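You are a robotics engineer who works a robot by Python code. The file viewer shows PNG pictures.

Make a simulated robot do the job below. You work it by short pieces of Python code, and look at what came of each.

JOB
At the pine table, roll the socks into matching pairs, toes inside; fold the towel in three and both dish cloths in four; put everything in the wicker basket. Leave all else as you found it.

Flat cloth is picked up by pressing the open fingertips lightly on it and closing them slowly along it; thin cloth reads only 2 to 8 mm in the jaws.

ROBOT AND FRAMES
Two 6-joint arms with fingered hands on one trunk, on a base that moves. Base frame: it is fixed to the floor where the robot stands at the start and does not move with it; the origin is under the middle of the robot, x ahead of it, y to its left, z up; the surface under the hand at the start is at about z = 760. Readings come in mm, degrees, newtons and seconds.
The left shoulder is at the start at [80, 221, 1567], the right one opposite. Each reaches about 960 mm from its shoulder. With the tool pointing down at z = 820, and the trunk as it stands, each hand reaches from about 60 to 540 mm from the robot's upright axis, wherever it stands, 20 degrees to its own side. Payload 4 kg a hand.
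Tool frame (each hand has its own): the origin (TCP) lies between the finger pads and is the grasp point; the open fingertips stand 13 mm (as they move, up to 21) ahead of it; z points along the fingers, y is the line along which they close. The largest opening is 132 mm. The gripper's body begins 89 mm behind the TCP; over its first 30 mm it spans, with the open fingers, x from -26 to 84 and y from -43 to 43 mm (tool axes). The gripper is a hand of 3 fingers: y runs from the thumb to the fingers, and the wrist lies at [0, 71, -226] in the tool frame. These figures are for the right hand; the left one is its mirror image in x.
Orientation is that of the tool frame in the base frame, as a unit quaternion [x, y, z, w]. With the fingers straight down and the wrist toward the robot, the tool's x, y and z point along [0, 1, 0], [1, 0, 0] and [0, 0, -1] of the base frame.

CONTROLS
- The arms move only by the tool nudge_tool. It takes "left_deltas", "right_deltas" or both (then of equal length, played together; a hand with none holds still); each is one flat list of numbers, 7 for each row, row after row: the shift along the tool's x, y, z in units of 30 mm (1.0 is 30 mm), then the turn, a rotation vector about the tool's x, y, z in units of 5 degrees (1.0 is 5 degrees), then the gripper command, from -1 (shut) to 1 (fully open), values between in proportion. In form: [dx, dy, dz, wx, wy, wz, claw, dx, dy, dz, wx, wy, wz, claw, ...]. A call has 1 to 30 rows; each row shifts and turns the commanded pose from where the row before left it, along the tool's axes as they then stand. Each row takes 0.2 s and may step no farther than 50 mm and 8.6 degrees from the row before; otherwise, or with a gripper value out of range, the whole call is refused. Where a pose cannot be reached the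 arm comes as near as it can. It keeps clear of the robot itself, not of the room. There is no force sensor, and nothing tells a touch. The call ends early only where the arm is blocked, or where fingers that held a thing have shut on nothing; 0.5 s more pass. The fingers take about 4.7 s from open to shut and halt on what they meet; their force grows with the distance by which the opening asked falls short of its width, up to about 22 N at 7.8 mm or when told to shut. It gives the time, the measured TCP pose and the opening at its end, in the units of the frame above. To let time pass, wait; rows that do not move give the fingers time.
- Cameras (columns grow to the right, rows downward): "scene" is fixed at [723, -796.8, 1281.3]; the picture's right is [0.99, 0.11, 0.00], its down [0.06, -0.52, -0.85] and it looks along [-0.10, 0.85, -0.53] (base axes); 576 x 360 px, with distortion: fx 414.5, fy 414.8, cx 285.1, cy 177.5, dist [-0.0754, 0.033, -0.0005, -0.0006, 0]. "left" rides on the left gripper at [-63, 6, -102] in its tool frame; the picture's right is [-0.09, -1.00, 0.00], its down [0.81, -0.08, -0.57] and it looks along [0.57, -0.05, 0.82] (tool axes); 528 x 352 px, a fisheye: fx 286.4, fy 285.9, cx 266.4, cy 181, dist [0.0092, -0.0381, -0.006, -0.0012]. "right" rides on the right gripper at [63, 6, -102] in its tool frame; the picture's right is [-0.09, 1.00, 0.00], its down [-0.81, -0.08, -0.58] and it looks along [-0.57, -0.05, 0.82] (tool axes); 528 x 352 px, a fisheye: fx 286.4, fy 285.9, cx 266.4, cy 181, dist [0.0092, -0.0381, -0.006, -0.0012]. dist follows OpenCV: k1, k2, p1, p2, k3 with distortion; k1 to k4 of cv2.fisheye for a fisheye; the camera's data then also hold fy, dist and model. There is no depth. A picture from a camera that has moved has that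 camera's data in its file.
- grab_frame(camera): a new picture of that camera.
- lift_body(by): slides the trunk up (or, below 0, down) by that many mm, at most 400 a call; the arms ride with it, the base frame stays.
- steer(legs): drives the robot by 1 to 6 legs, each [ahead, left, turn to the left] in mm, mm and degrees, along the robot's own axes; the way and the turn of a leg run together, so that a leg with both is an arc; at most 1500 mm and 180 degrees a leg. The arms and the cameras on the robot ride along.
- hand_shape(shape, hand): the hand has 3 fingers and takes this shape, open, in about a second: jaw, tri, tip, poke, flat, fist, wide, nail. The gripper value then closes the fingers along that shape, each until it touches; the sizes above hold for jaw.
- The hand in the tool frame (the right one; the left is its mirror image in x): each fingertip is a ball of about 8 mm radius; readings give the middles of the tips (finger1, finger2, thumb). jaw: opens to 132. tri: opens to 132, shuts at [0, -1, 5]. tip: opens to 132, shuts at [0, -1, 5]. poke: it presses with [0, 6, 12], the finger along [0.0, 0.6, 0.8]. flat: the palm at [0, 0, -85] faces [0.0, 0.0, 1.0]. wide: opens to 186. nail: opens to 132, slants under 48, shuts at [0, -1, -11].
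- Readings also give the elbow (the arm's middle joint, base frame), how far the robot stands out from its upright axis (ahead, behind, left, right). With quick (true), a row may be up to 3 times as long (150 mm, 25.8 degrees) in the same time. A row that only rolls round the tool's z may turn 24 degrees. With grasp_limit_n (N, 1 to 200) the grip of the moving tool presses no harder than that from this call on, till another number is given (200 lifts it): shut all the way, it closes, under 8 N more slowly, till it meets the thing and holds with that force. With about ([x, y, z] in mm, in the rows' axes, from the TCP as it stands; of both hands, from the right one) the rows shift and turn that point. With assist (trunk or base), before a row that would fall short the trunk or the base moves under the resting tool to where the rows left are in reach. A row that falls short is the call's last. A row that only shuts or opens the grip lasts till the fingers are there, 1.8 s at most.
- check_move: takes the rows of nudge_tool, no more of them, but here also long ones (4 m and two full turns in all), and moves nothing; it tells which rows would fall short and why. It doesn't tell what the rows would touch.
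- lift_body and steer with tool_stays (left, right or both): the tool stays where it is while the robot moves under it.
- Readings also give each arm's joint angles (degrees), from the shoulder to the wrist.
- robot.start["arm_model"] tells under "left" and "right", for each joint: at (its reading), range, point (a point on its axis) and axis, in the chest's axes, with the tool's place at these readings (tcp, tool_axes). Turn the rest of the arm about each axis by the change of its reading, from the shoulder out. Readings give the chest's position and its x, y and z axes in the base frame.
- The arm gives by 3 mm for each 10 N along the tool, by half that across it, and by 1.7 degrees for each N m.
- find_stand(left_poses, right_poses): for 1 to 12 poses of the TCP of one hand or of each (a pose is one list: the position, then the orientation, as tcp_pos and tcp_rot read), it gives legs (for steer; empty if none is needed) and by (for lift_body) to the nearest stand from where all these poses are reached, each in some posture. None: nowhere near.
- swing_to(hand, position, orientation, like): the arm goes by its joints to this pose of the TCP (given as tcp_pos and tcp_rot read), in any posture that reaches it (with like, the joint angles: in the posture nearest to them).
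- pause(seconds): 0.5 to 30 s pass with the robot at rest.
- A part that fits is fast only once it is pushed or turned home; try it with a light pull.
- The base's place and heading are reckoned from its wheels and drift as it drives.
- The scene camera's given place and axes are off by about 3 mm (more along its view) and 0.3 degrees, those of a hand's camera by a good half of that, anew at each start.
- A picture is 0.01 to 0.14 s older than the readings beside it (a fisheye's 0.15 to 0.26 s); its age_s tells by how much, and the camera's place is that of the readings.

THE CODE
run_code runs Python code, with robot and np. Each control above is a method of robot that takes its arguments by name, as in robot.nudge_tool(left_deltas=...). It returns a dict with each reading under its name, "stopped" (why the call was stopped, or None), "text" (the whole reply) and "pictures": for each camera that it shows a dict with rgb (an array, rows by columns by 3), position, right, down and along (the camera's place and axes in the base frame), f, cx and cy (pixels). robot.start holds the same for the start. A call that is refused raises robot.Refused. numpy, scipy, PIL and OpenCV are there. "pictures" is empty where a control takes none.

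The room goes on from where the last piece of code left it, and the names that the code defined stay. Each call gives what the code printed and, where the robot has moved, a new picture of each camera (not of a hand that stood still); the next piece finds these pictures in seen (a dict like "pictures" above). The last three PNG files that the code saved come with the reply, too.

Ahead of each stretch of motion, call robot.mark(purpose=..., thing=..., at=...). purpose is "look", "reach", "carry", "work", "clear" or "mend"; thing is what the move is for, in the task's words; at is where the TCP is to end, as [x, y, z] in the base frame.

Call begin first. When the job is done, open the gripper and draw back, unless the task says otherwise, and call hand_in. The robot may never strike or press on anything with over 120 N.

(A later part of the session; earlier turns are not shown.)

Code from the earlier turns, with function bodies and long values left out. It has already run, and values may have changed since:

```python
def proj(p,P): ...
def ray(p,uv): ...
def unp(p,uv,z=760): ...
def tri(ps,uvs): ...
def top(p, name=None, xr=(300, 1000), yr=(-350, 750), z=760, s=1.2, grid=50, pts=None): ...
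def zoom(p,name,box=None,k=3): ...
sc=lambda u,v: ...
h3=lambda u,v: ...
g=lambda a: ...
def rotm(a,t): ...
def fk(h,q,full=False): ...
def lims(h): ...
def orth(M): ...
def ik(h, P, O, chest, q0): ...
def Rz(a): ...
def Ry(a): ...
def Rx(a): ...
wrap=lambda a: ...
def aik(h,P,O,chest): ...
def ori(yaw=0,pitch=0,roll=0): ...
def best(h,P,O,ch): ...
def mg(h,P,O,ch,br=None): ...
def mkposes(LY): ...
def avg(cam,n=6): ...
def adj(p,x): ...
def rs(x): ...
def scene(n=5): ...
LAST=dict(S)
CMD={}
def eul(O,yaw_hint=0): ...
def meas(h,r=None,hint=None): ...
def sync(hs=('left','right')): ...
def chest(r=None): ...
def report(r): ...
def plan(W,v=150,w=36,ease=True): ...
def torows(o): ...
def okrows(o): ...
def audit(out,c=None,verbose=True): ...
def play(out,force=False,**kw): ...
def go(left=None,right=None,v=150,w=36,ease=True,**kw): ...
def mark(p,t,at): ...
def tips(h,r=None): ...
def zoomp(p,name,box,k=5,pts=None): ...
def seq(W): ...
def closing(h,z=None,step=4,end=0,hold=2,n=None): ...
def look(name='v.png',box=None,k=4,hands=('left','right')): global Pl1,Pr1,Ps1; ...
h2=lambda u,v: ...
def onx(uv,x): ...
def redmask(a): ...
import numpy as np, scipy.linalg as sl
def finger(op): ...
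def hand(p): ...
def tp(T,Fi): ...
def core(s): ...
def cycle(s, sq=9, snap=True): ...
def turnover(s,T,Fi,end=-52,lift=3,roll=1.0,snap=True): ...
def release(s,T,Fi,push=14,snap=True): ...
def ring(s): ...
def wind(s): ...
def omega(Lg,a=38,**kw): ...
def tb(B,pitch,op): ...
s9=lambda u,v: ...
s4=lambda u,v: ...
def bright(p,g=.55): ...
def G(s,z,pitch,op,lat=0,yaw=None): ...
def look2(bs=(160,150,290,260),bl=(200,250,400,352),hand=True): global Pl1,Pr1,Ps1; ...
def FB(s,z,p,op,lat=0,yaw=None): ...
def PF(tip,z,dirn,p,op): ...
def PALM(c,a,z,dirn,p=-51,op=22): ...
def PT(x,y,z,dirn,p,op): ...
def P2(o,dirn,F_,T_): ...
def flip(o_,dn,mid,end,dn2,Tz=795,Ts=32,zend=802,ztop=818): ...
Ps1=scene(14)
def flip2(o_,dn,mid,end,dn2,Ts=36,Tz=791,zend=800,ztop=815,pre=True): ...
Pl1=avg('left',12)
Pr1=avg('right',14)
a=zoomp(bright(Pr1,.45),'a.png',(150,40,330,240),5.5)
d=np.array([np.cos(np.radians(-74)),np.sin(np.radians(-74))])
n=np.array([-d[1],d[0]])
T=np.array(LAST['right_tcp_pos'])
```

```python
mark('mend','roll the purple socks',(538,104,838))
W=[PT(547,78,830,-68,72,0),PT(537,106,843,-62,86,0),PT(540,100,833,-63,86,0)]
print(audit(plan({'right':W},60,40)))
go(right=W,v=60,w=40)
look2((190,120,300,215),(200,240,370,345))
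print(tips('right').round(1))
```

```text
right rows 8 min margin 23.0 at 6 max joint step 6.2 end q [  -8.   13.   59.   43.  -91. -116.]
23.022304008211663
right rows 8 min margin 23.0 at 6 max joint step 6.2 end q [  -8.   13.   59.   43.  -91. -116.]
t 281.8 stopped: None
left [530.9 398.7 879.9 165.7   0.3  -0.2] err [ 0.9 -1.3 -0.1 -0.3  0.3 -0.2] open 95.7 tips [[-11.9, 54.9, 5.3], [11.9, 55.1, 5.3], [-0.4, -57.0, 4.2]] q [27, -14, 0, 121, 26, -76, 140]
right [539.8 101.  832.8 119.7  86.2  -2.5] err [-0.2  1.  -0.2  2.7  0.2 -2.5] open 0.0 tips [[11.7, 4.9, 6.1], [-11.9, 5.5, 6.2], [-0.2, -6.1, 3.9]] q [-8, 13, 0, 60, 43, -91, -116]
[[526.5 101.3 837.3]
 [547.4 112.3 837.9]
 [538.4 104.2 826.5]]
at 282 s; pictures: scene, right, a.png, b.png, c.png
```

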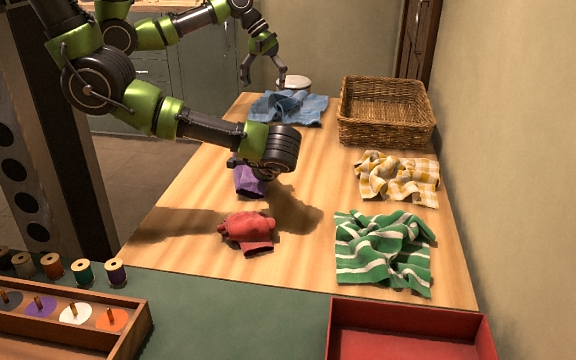

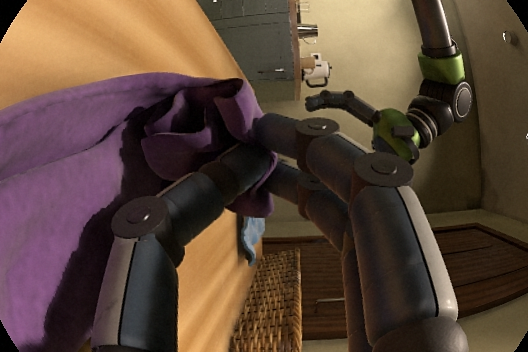

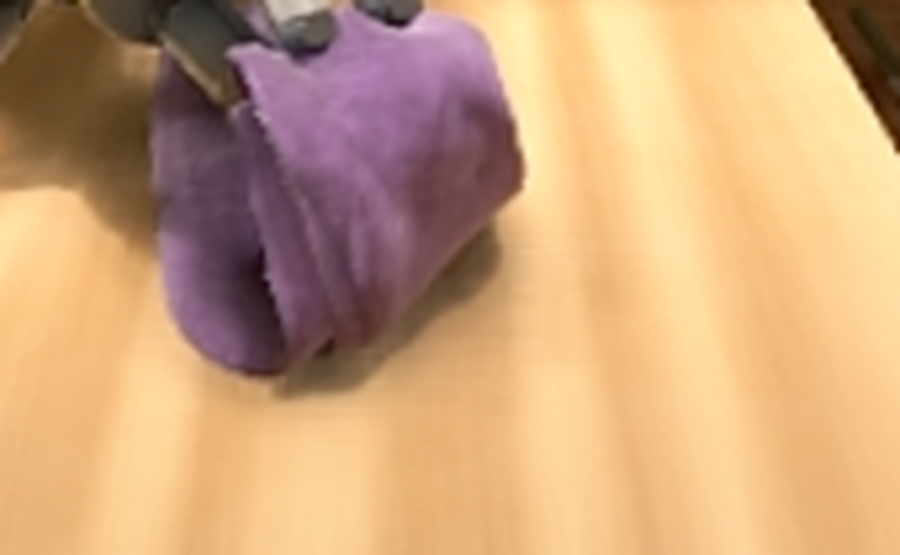

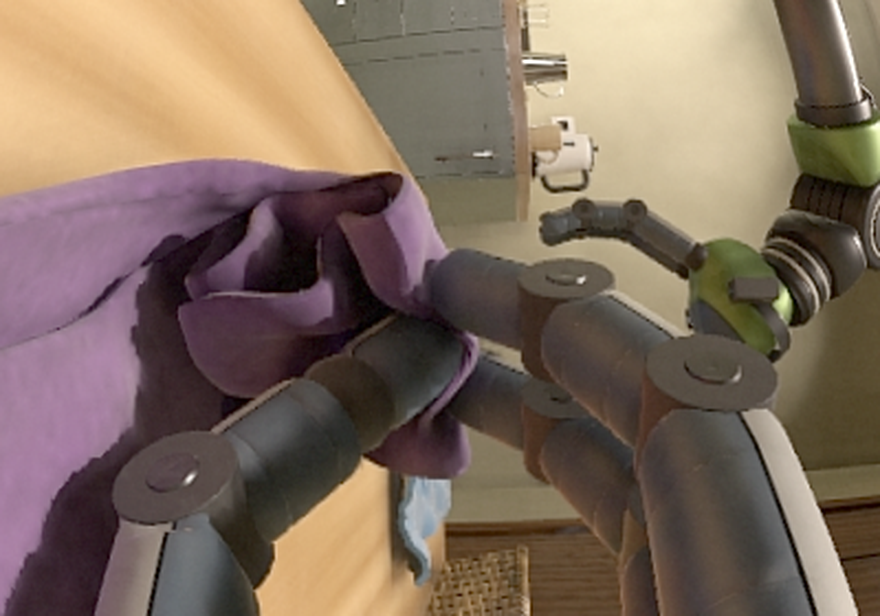

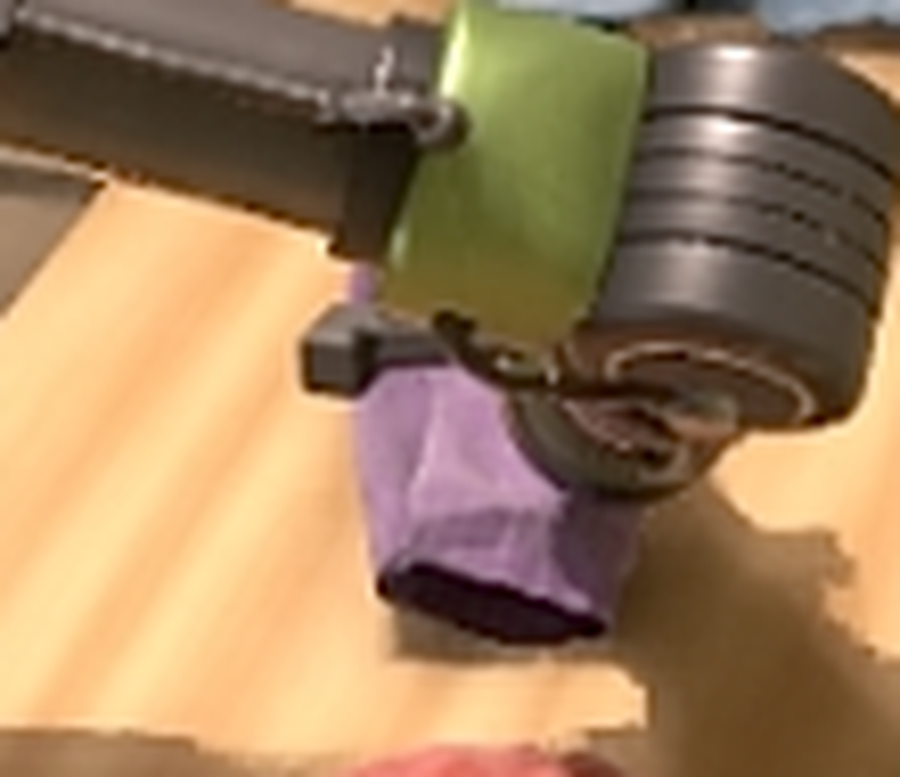

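```python
Pr1=avg('right',14)
a=zoomp(bright(Pr1,.45),'a.png',(110,50,300,240),5.5);a.rotate(90,expand=True).save('a.png')
d=np.array([np.cos(np.radians(-63)),np.sin(np.radians(-63))]);n=np.array([-d[1],d[0]])
T=np.array(LAST['right_tcp_pos'])
for uv in [(183,312),(222,392),(190,272),(325,290),(270,200),(340,222),(395,178)]:
    for z in (772,778,784,795,805,815):
        q=unp(Pr1,[(60+uv[0]/2.2,uv[1]/2.2)],z)[0]
        print(z,'s',round((q[:2]-T[:2])@d),'lat',round((q[:2]-T[:2])@n),end=' | ')
    print(uv)
top(bright(Pl1,.7),'c.png',(470,650),(-60,180),z=775,s=4,grid=20,pts=tips('right'))
```

```text
772 s -11 lat -10 | 778 s -2 lat -14 | 784 s 8 lat -19 | 795 s 25 lat -27 | 805 s 40 lat -34 | 815 s 56 lat -42 | (183, 312)
772 s -16 lat 15 | 778 s -7 lat 9 | 784 s 3 lat 2 | 795 s 21 lat -10 | 805 s 38 lat -20 | 815 s 54 lat -31 | (222, 392)
772 s -19 lat -16 | 778 s -9 lat -20 | 784 s 1 lat -24 | 795 s 19 lat -31 | 805 s 36 lat -38 | 815 s 53 lat -44 | (190, 272)
772 s -111 lat 34 | 778 s -94 lat 26 | 784 s -76 lat 17 | 795 s -44 lat 3 | 805 s -14 lat -11 | 815 s 15 lat -24 | (325, 290)
772 s -76 lat -15 | 778 s -61 lat -19 | 784 s -47 lat -23 | 795 s -20 lat -30 | 805 s 5 lat -37 | 815 s 30 lat -43 | (270, 200)
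772 s -148 lat 19 | 778 s -128 lat 12 | 784 s -107 lat 5 | 795 s -69 lat -7 | 805 s -34 lat -19 | 815 s 0 lat -30 | (340, 222)
772 s -290 lat 38 | 778 s -257 lat 30 | 784 s -225 lat 22 | 795 s -165 lat 6 | 805 s -111 lat -8 | 815 s -57 lat -22 | (395, 178)
at 282 s; pictures: a.png, c.png
```

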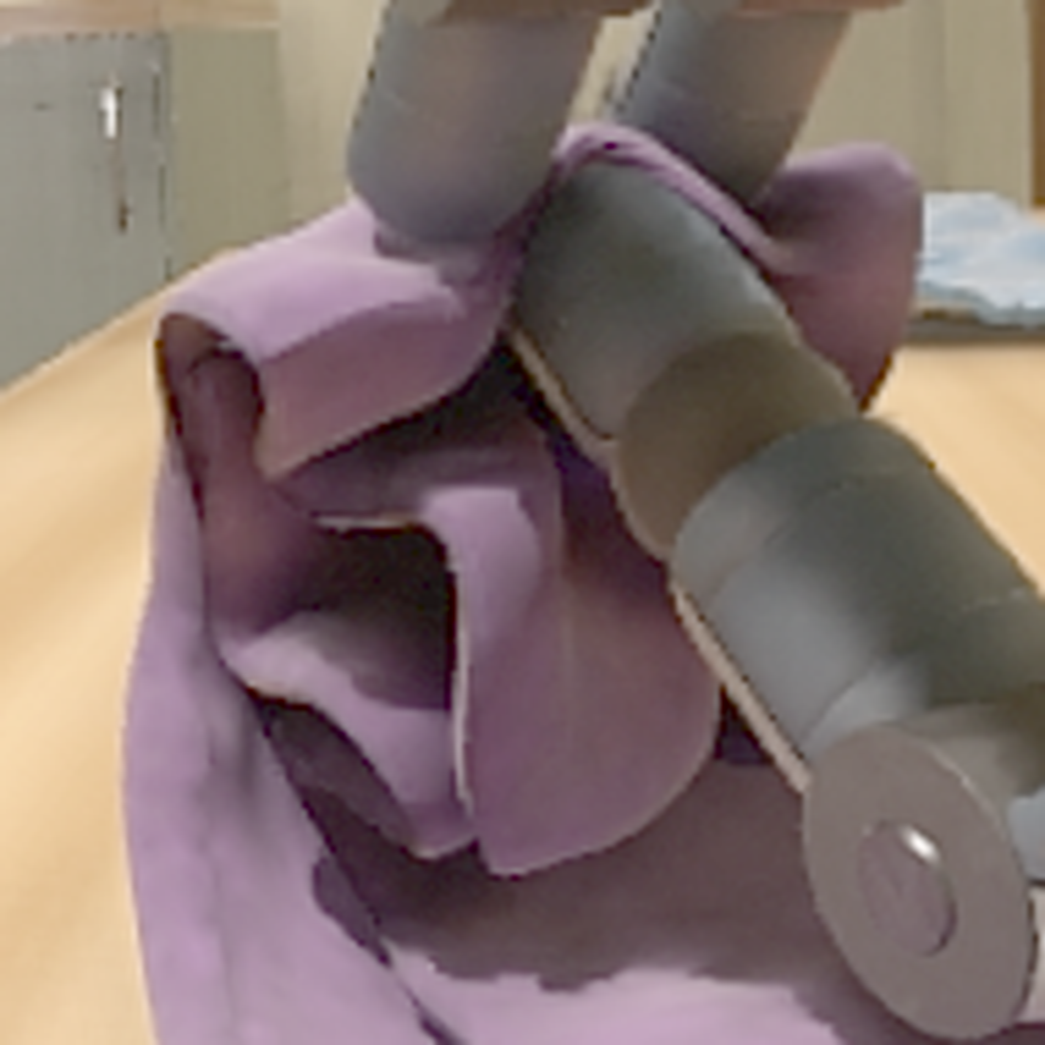

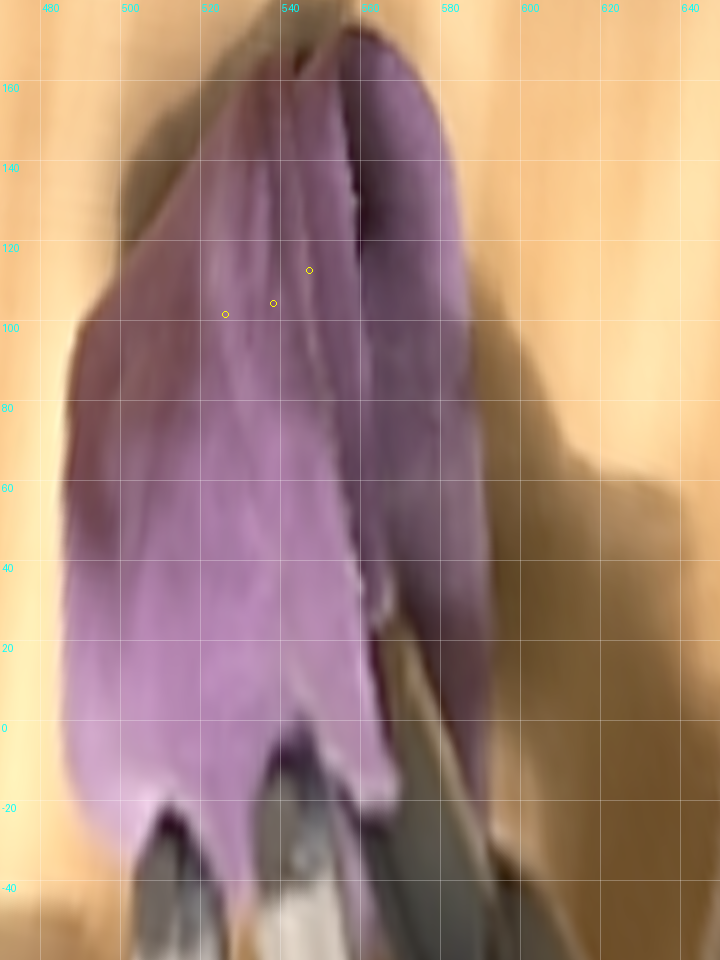

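```python
mark('work','roll the purple socks',(552,64,804))
go(right=[PT(543,94,821,-65,82,0),PT(548,80,813,-69,74,0),PT(552,64,804,-73,66,0)],v=45,w=30)
look2((190,120,300,215),(200,240,370,345))
a=zoomp(bright(Pr1,.45),'c.png',(130,40,320,240),5);a.rotate(90,expand=True).save('c.png')
print(tips('right').round(1))
```

```text
right rows 7 min margin 24.5 at 0 max joint step 4.7 end q [  -7.    4.   78.   25.  -87. -103.]
t 283.7 stopped: None
left [531.  398.6 880.  165.7   0.3  -0.2] err [ 1.  -1.4  0.  -0.3  0.3 -0.2] open 95.7 tips [[-11.9, 54.9, 5.3], [11.9, 55.1, 5.3], [-0.4, -57.0, 4.2]] q [27, -14, 0, 121, 26, -76, 140]
right [551.7  64.9 804.1 107.1  66.1  -0.2] err [-0.3  0.9  0.1  0.1  0.1 -0.2] open 0.0 tips [[11.7, 4.9, 6.1], [-11.9, 5.5, 6.2], [-0.2, -6.1, 3.9]] q [-7, 4, 0, 79, 26, -87, -102]
[[538.3  68.7 806.1]
 [560.8  75.9 806.6]
 [551.6  66.  796.9]]
at 284 s; pictures: scene, right, a.png, b.png, c.png
```

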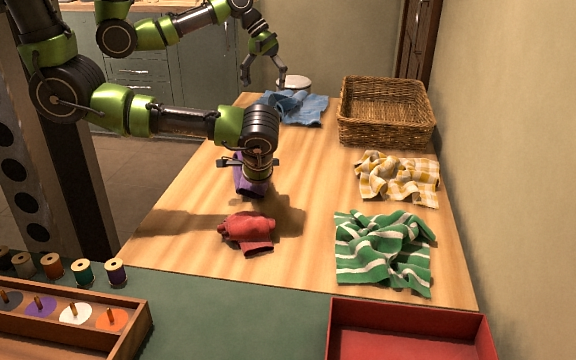

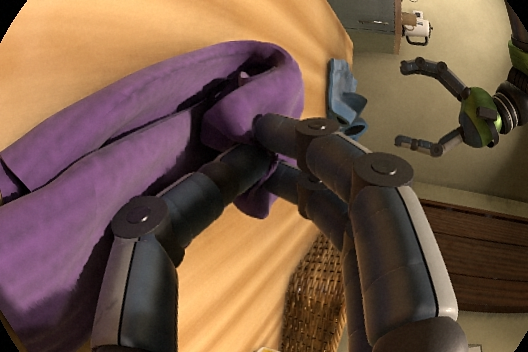

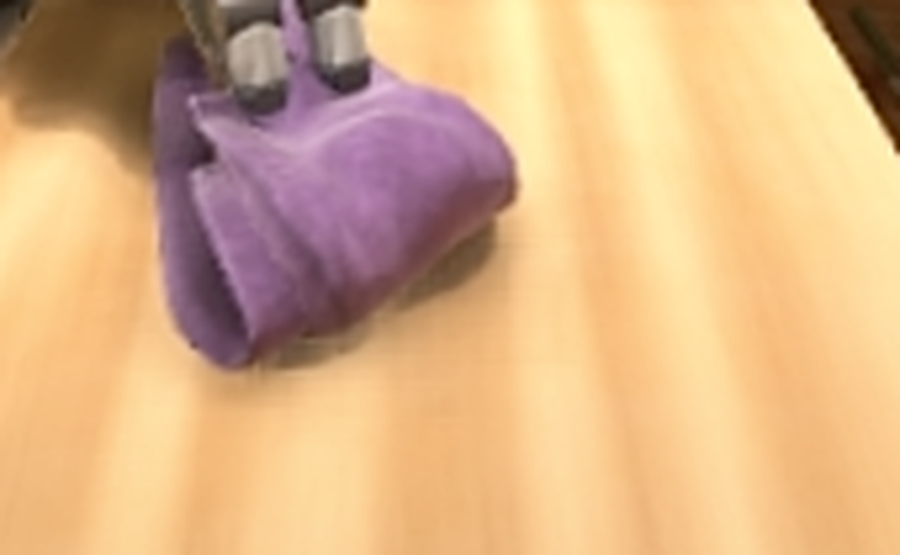

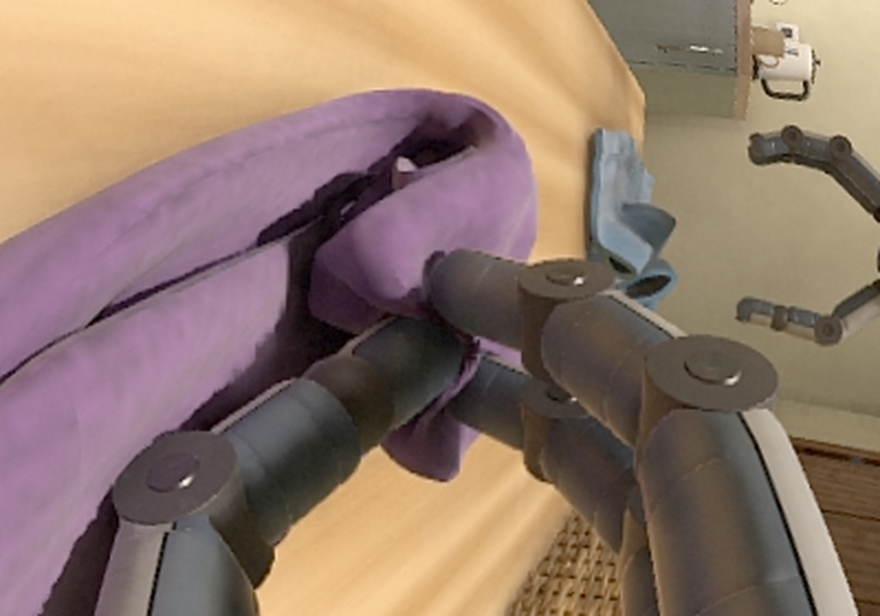

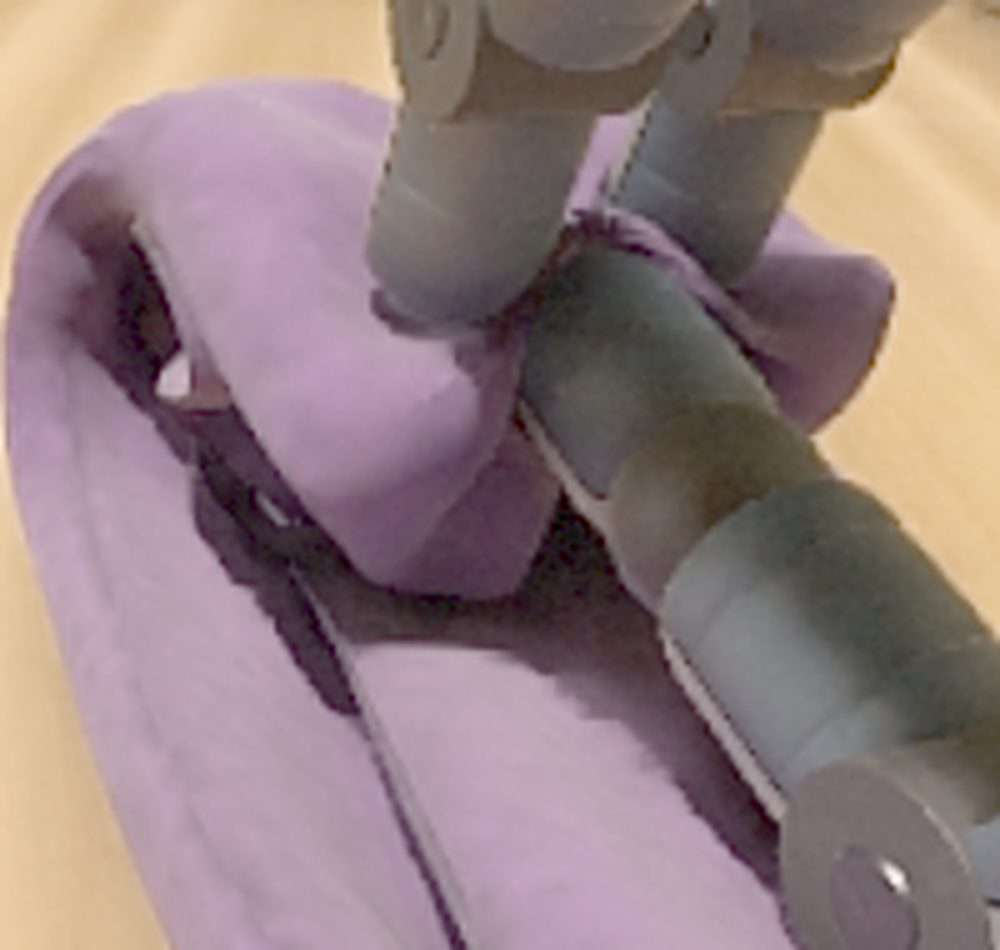

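```python
go(right=[PT(549,76,800,-71,60,0),PT(544,92,799,-68,57,0)],v=45,w=30)
look2((190,120,300,215),(200,240,370,345))
top(bright(Pl1,.7),'c.png',(470,650),(-60,180),z=778,s=4,grid=20,pts=tips('right'))
print(tips('right').round(1))
```

```text
right rows 5 min margin 27.6 at 5 max joint step 3.2 end q [-15.   5.  81.  17. -87. -98.]
t 285.1 stopped: None
left [530.9 398.7 880.  165.7   0.3  -0.2] err [ 0.9 -1.3  0.  -0.3  0.3 -0.2] open 95.7 tips [[-11.9, 54.9, 5.3], [11.9, 55.1, 5.3], [-0.4, -57.0, 4.2]] q [27, -14, 0, 121, 26, -76, 140]
right [543.9  92.9 798.4 111.9  57.2  -0. ] err [-0.1  0.9 -0.6 -0.1  0.2 -0. ] open 0.0 tips [[11.7, 4.9, 6.1], [-11.9, 5.5, 6.2], [-0.2, -6.1, 3.9]] q [-15, 4, 0, 81, 17, -88, -98]
[[530.1  95.8 799.2]
 [551.9 104.9 799.7]
 [544.1  93.  791.2]]
at 286 s; pictures: scene, right, a.png, b.png, c.png
```

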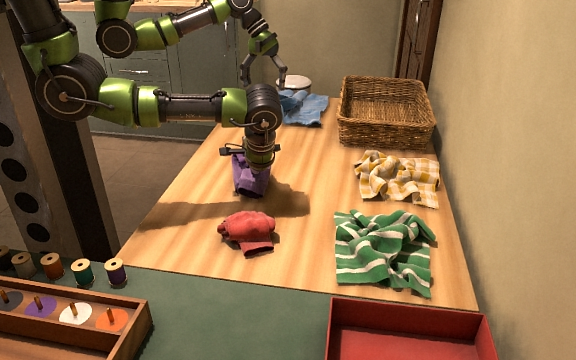

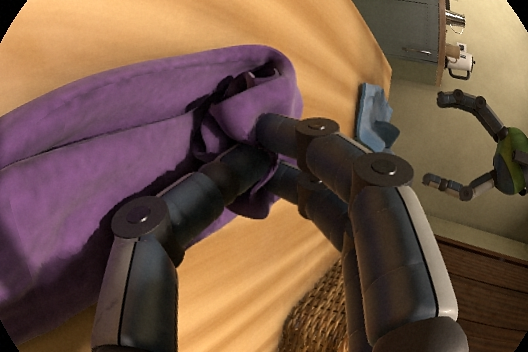

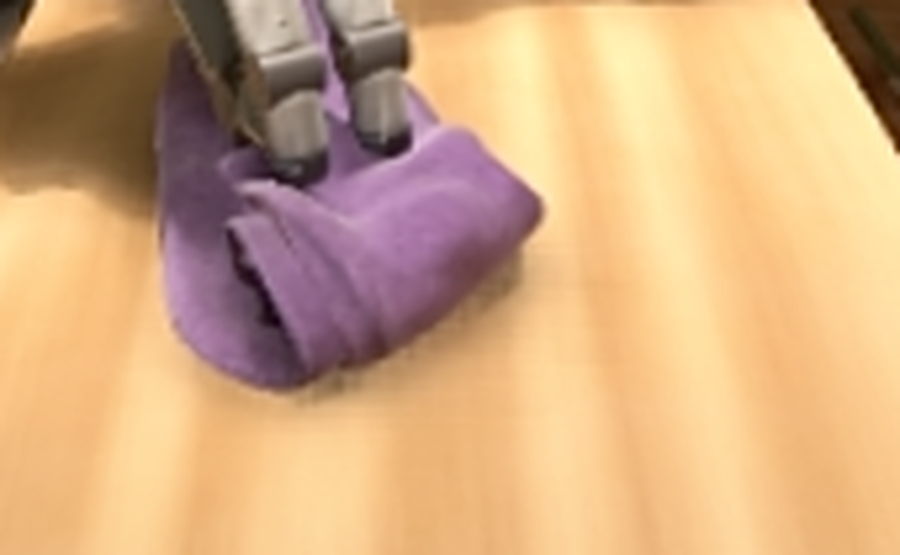

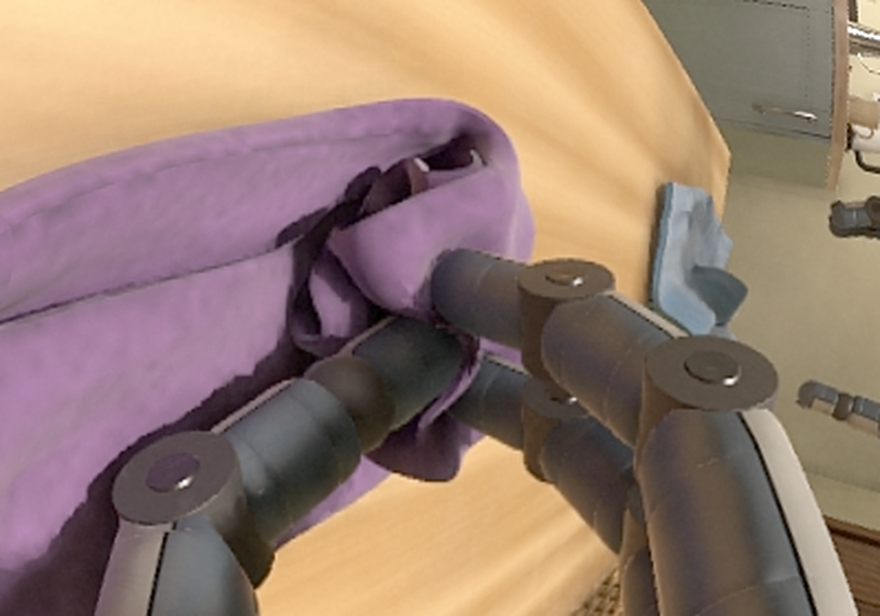

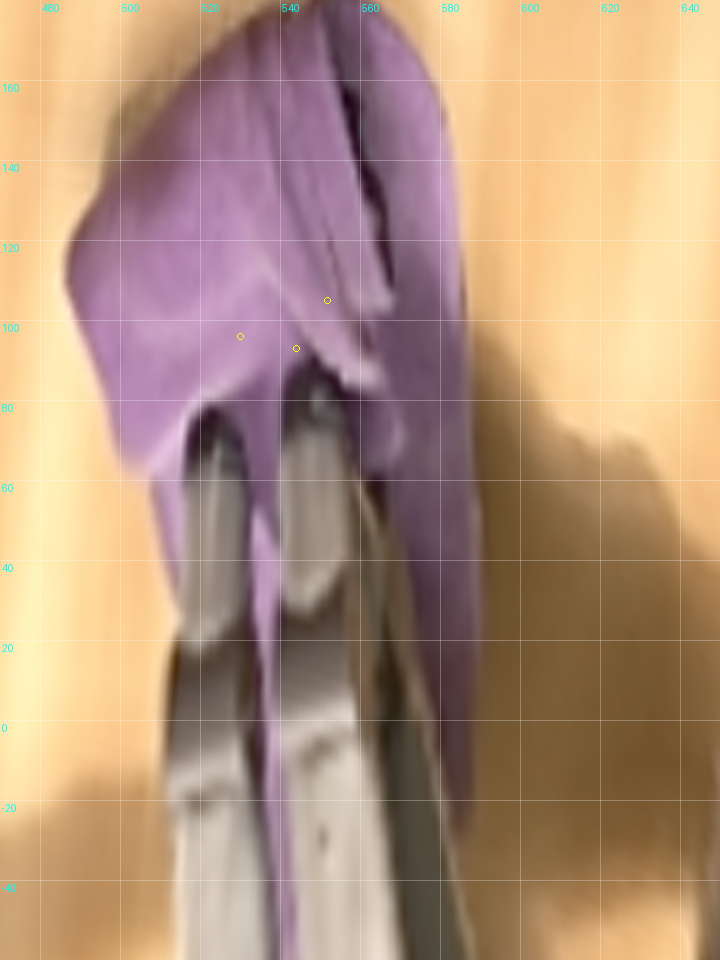

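```python
F=np.array([540,101.]);dn=-66;o_=np.array([516,148.])
go(right=[PF(F,797,dn,40,3),PF(F,793,dn,20,10),PF(F,793,dn,0,24),P2(F,dn+3,(-6,815),(30,822)),P2(o_,-56,(-14,806),(44,815))],v=70,w=40)
look2((190,120,300,215),(200,240,370,345))
top(bright(Pr1,.55),'c.png',(450,650),(-60,200),z=780,s=3.6,grid=20,pts=tips('right'))
print(tips('right').round(1))
```

```text
right rows 15 min margin 5.6 at 10 max joint step 7.8 end q [ -56.   12.   79.  -47. -107.  -76.]
t 289.7 stopped: None
left [531.  399.2 879.8 165.7   0.2  -0.1] err [ 1.  -0.8 -0.2 -0.3  0.2 -0.1] open 95.7 tips [[-11.9, 54.9, 5.3], [11.9, 55.1, 5.3], [-0.4, -57.0, 4.2]] q [27, -14, 0, 121, 26, -76, 140]
right [524.4 137.4 814.8 124.1  -8.7  -0.1] err [ 0.4  1.2 -0.4  0.1  0.1 -0.1] open 41.6 tips [[12.3, 28.6, 5.7], [-11.7, 28.6, 5.3], [-0.2, -29.7, 4.3]] q [-56, 11, 0, 80, -47, -107, -76]
[[498.9 153.2 804.8]
 [518.7 166.7 805.3]
 [541.4 112.7 815. ]]
at 290 s; pictures: scene, right, a.png, b.png, c.png
```

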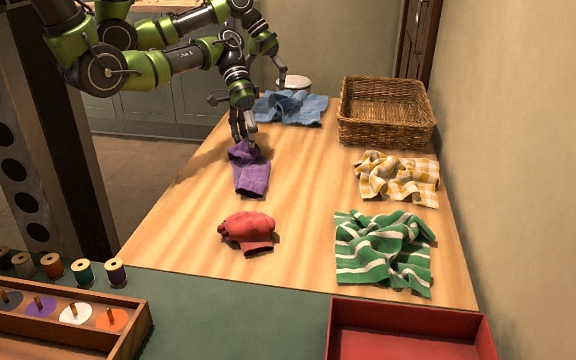

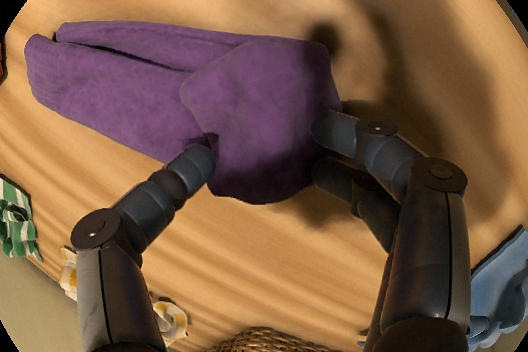

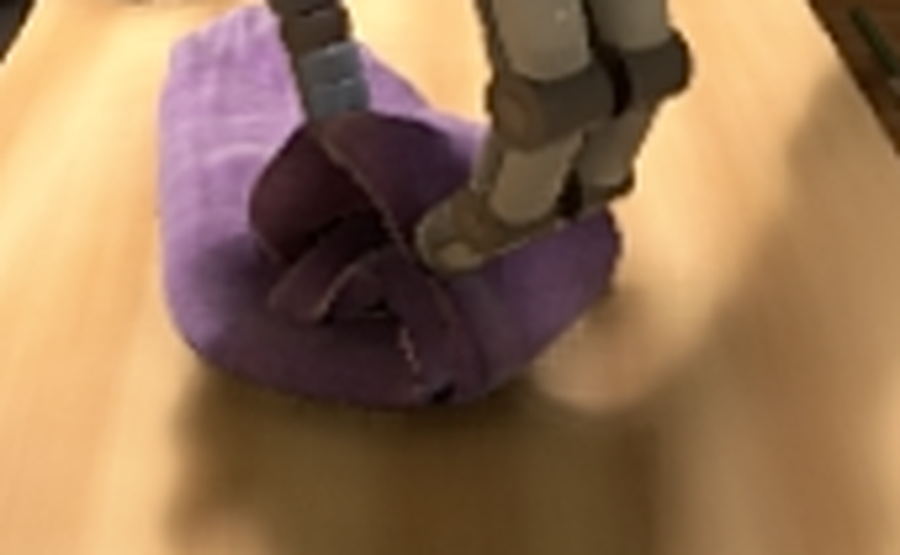

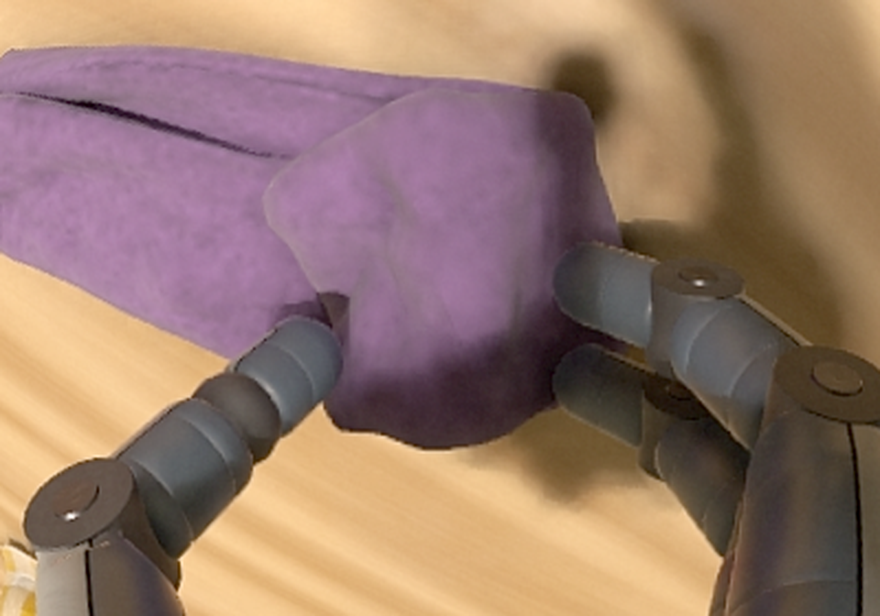

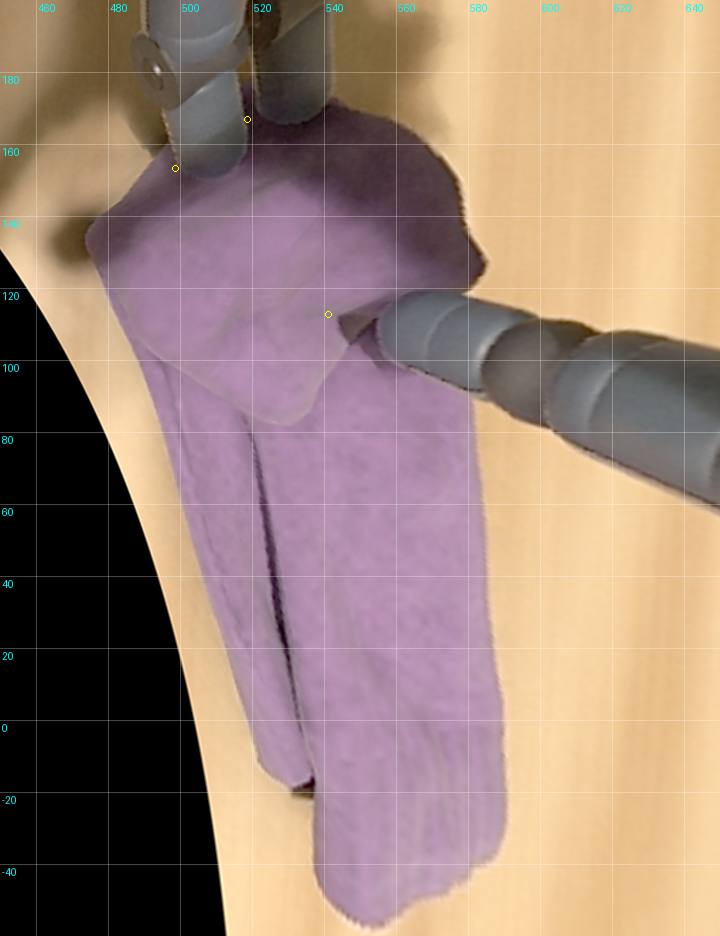

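```python
Pl1=avg('left',10)
top(bright(Pl1,.6),'a.png',(450,650),(-60,220),z=772,s=3.4,grid=20,pts=tips('right'))
top(bright(Ps1,.6),'b.png',(450,650),(-60,220),z=772,s=3.4,grid=20,pts=tips('right'))
k=900/170
print(tri([Pr1,Pl1],[(60+330/2.2,425/2.2),(370-318/k,345-122/k)]))
ch=chest()
for P,yw in [((505,150,785),130),((505,150,785),124)]:
    print([(p,round(mg('right',P,ori(yw,p,0),ch))) for p in (0,-10,-20,-30,-40)])
```

```text
(array([544.9, 123.8, 818. ]), [array([ 5.8, -5.6]), array([2.2, 1.8])])
[(0, 16), (-10, 13), (-20, 10), (-30, 6), (-40, 4)]
[(0, 13), (-10, 9), (-20, 6), (-30, 3), (-40, 2)]
at 290 s; pictures: a.png, b.png
```

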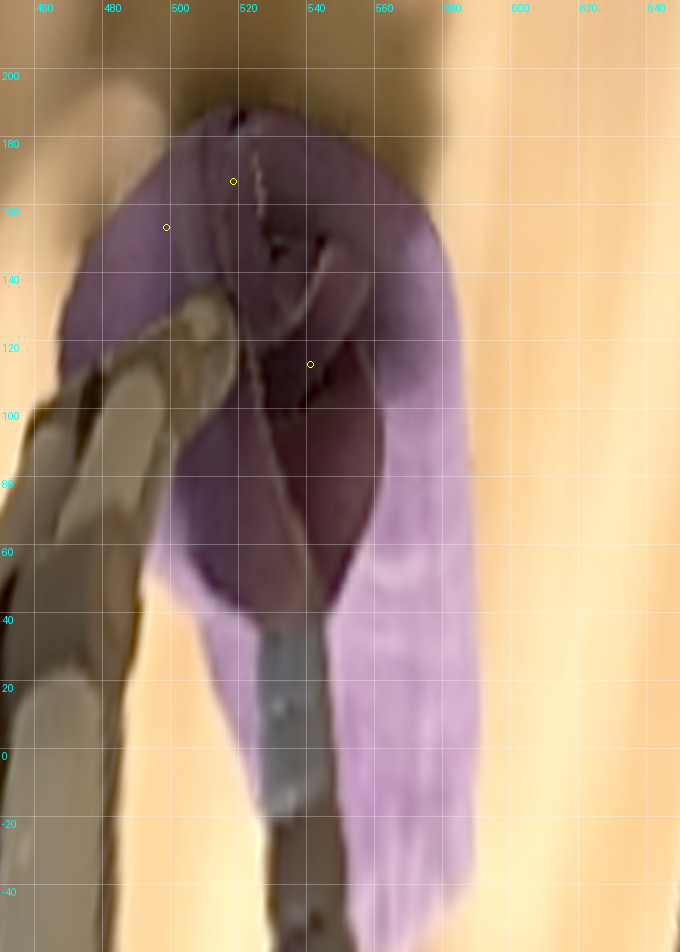

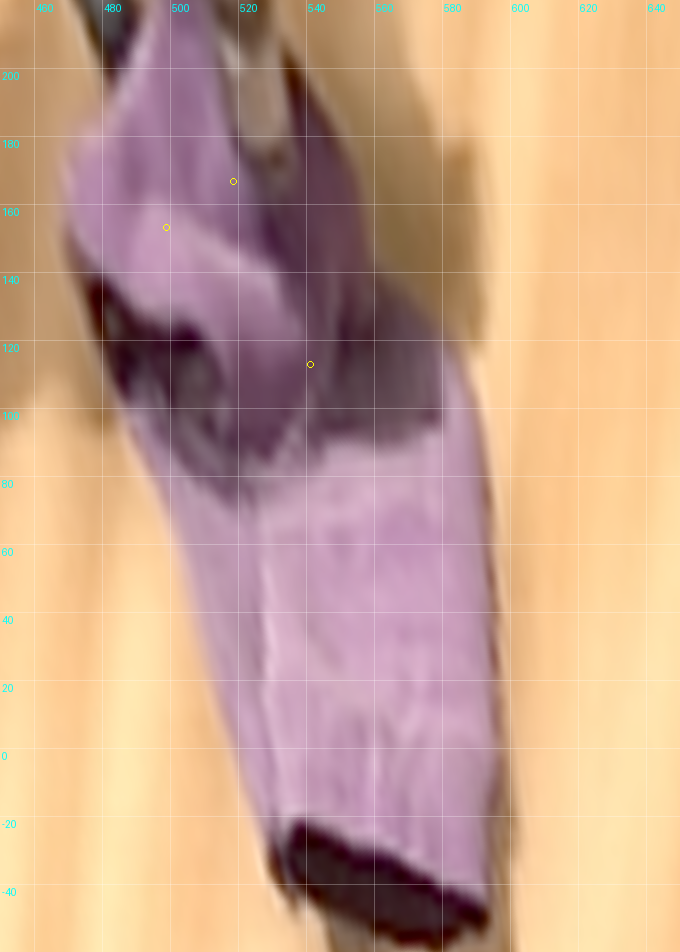

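```python
o_=np.array([491,162.]);dn=-46
mark('work','roll the purple socks',(554,28,806))
go(right=[P2(o_,dn,(-14,795),(56,816)),P2(o_,dn,(-12,771),(54,803))],v=60,w=36)
c=CMD['right'].copy();print(c);d=np.array([np.cos(np.radians(dn)),np.sin(np.radians(dn))])
go(right=[PT(*(c[:2]+2*d),c[2]-3,dn,-27,c[6]/2),PT(*(c[:2]+4*d),c[2]-5,dn,-28,0)],grasp_limit_n=14)
look2((190,120,300,215),(200,240,370,345))
print(tips('right').round(1))
```

```text
right rows 6 min margin 8.2 at 0 max joint step 6.4 end q [ -66.   14.   66.  -61. -105.  -71.]
t 291.4 stopped: None
left [531.  399.4 879.7 165.7   0.3  -0.2] err [ 1.  -0.6 -0.3 -0.3  0.3 -0.2] open 95.7 tips [[-11.9, 54.9, 5.3], [11.9, 55.1, 5.3], [-0.4, -57.0, 4.2]] q [27, -14, 0, 121, 26, -76, 140]
right [504.7 149.2 791.  134.  -25.8  -0. ] err [ 0.6  0.8 -0.3 -0.   0.1 -0. ] open 56.2 tips [[12.0, 35.6, 4.4], [-11.7, 36.1, 5.2], [-0.3, -37.1, 3.5]] q [-66, 14, 0, 66, -61, -106, -71]
[504.1 148.4 791.3 134.  -25.9   0.   57.3]
right rows 13 min margin 9.6 at 0 max joint step 0.3 end q [ -66.   15.   63.  -63. -105.  -69.]
t 294.5 stopped: None
left [531.1 399.3 879.7 165.7   0.3  -0.2] err [ 1.1 -0.7 -0.3 -0.3  0.3 -0.2] open 95.7 tips [[-11.9, 54.9, 5.3], [11.9, 55.1, 5.3], [-0.4, -57.0, 4.2]] q [27, -14, 0, 121, 26, -76, 140]
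right [506.9 146.8 786.4 133.9 -28.1  -0.1] err [-0.   1.3  0.1 -0.1 -0.1 -0.1] open 11.2 tips [[12.3, 10.5, 2.8], [-11.6, 10.2, 5.0], [0.1, -9.3, 1.3]] q [-67, 15, 0, 63, -63, -106, -69]
[[492.5 144.  779. ]
 [510.7 159.6 777.2]
 [512.9 140.4 789.6]]
at 296 s; pictures: scene, right, a.png, b.png, c.png
```

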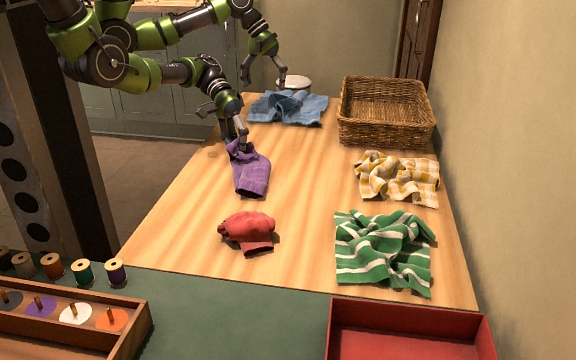

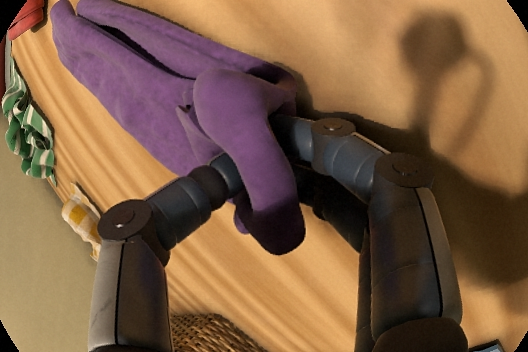

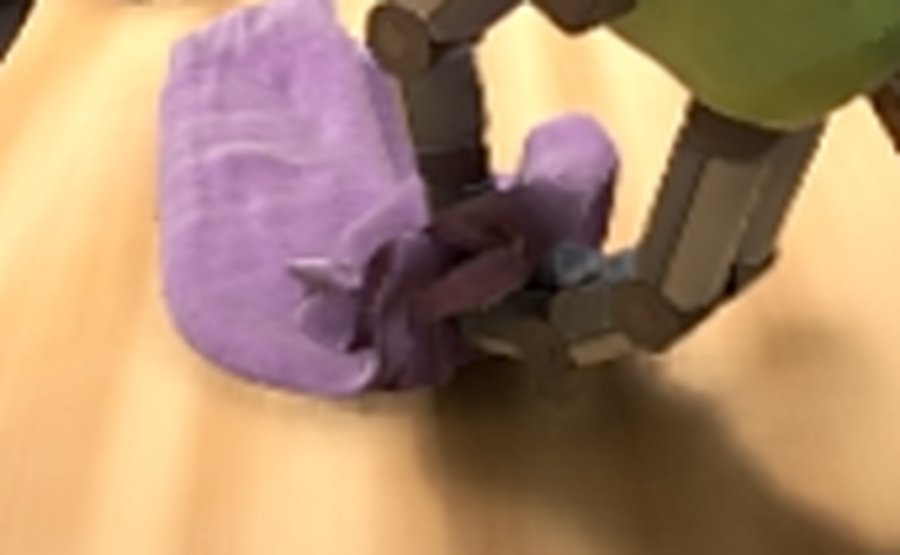

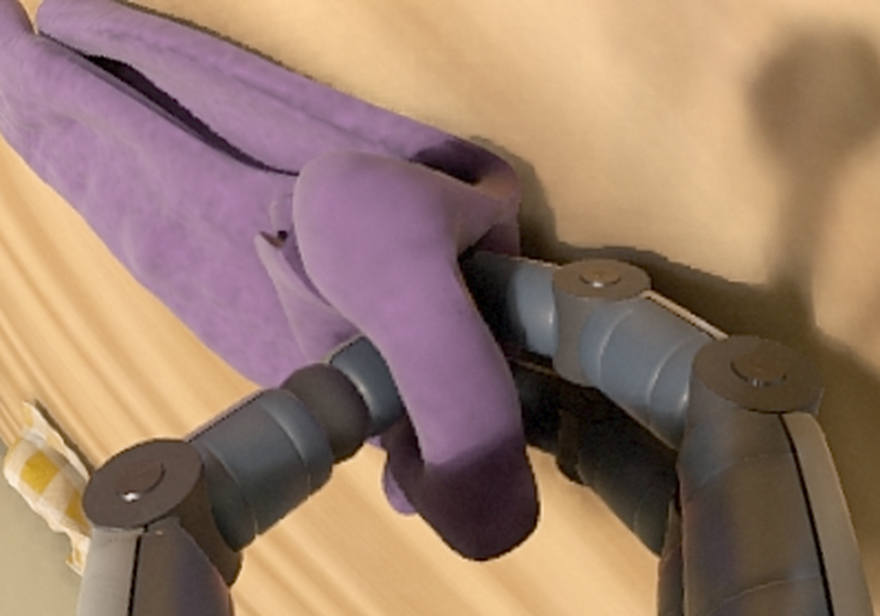

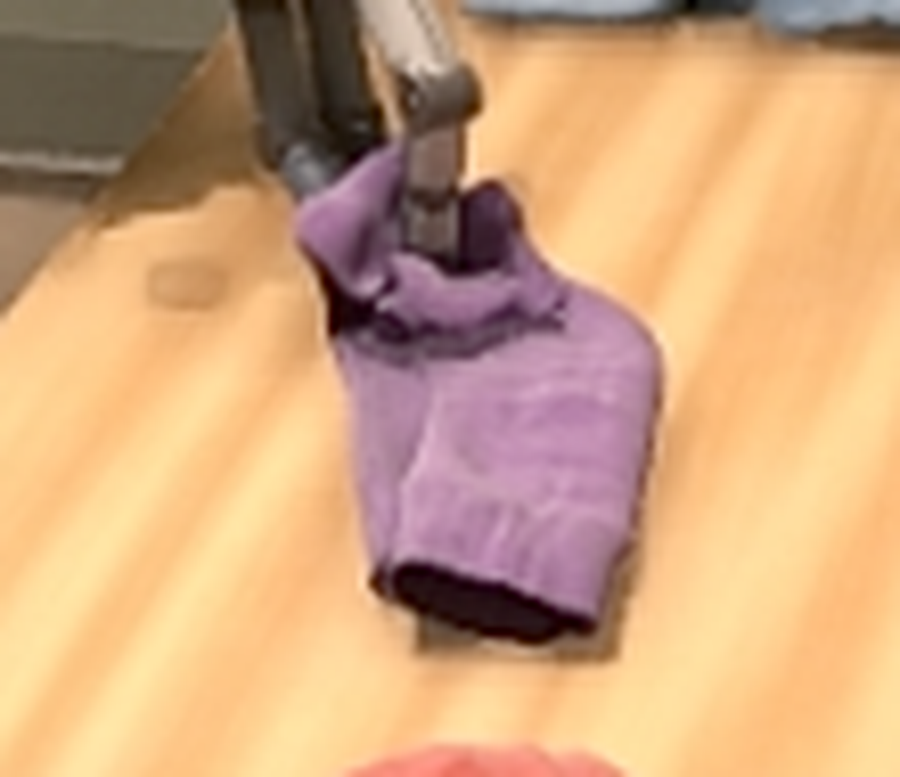

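```python
dn=-48
go(right=[PT(512,141,791,dn,-5,0),PT(520,132,795,dn-3,24,0),PT(520,132,797,dn-3,20,22),PT(522,130,812,dn-4,12,50)],v=60,w=40)
oc=np.array([555,-38.]);dc=-84
mark('reach','the cuffs of the purple socks',(554,-22,800))
go(right=[PT(530,112,850,-60,8,50),PT(548,30,845,-76,8,46),P2(oc,dc,(-44,808),(16,800))],v=130,w=40)
look2((190,120,300,215),(200,240,370,345))
top(bright(Pr1,.55),'b.png',(450,650),(-90,200),z=770,s=3.4,grid=20,pts=tips('right'))
print(tips('right').round(1))
```

```text
right rows 22 min margin 9.7 at 0 max joint step 7.6 end q [-45.   7.  89. -28. -98. -87.]
t 300.7 stopped: None
left [530.9 399.  879.8 165.7   0.2  -0.1] err [ 0.9 -1.  -0.2 -0.3  0.2 -0.1] open 95.7 tips [[-11.9, 54.9, 5.3], [11.9, 55.1, 5.3], [-0.4, -57.0, 4.2]] q [27, -14, 0, 121, 26, -76, 140]
right [521.8 130.  811.6 128.1  12.2  -0.2] err [-0.2  0.  -0.4  0.1  0.2 -0.2] open 49.1 tips [[12.0, 31.8, 5.5], [-12.0, 33.0, 5.3], [-0.1, -34.1, 4.3]] q [-45, 6, 0, 90, -28, -99, -86]
right rows 9 min margin 4.6 at 6 max joint step 5.2 end q [ -26.   -0.   96.  -32. -106.  -76.]
t 303.4 stopped: None
left [531.  398.7 879.9 165.7   0.3  -0.2] err [ 1.  -1.3 -0.1 -0.3  0.3 -0.2] open 95.7 tips [[-11.9, 54.9, 5.3], [11.9, 55.1, 5.3], [-0.4, -57.0, 4.2]] q [27, -14, 0, 121, 26, -76, 140]
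right [552.9 -24.5 807.8  96.2   7.7  -0.2] err [-0.7  0.2 -1.   0.2  0.1 -0.2] open 45.2 tips [[12.9, 30.1, 5.5], [-12.2, 30.7, 5.0], [0.3, -32.1, 3.6]] q [-26, -1, 0, 97, -32, -106, -76]
[[536.8   4.5 806.3]
 [561.7   7.7 807. ]
 [556.  -55.7 799.9]]
at 303 s; pictures: scene, right, a.png, c.png, b.png
```

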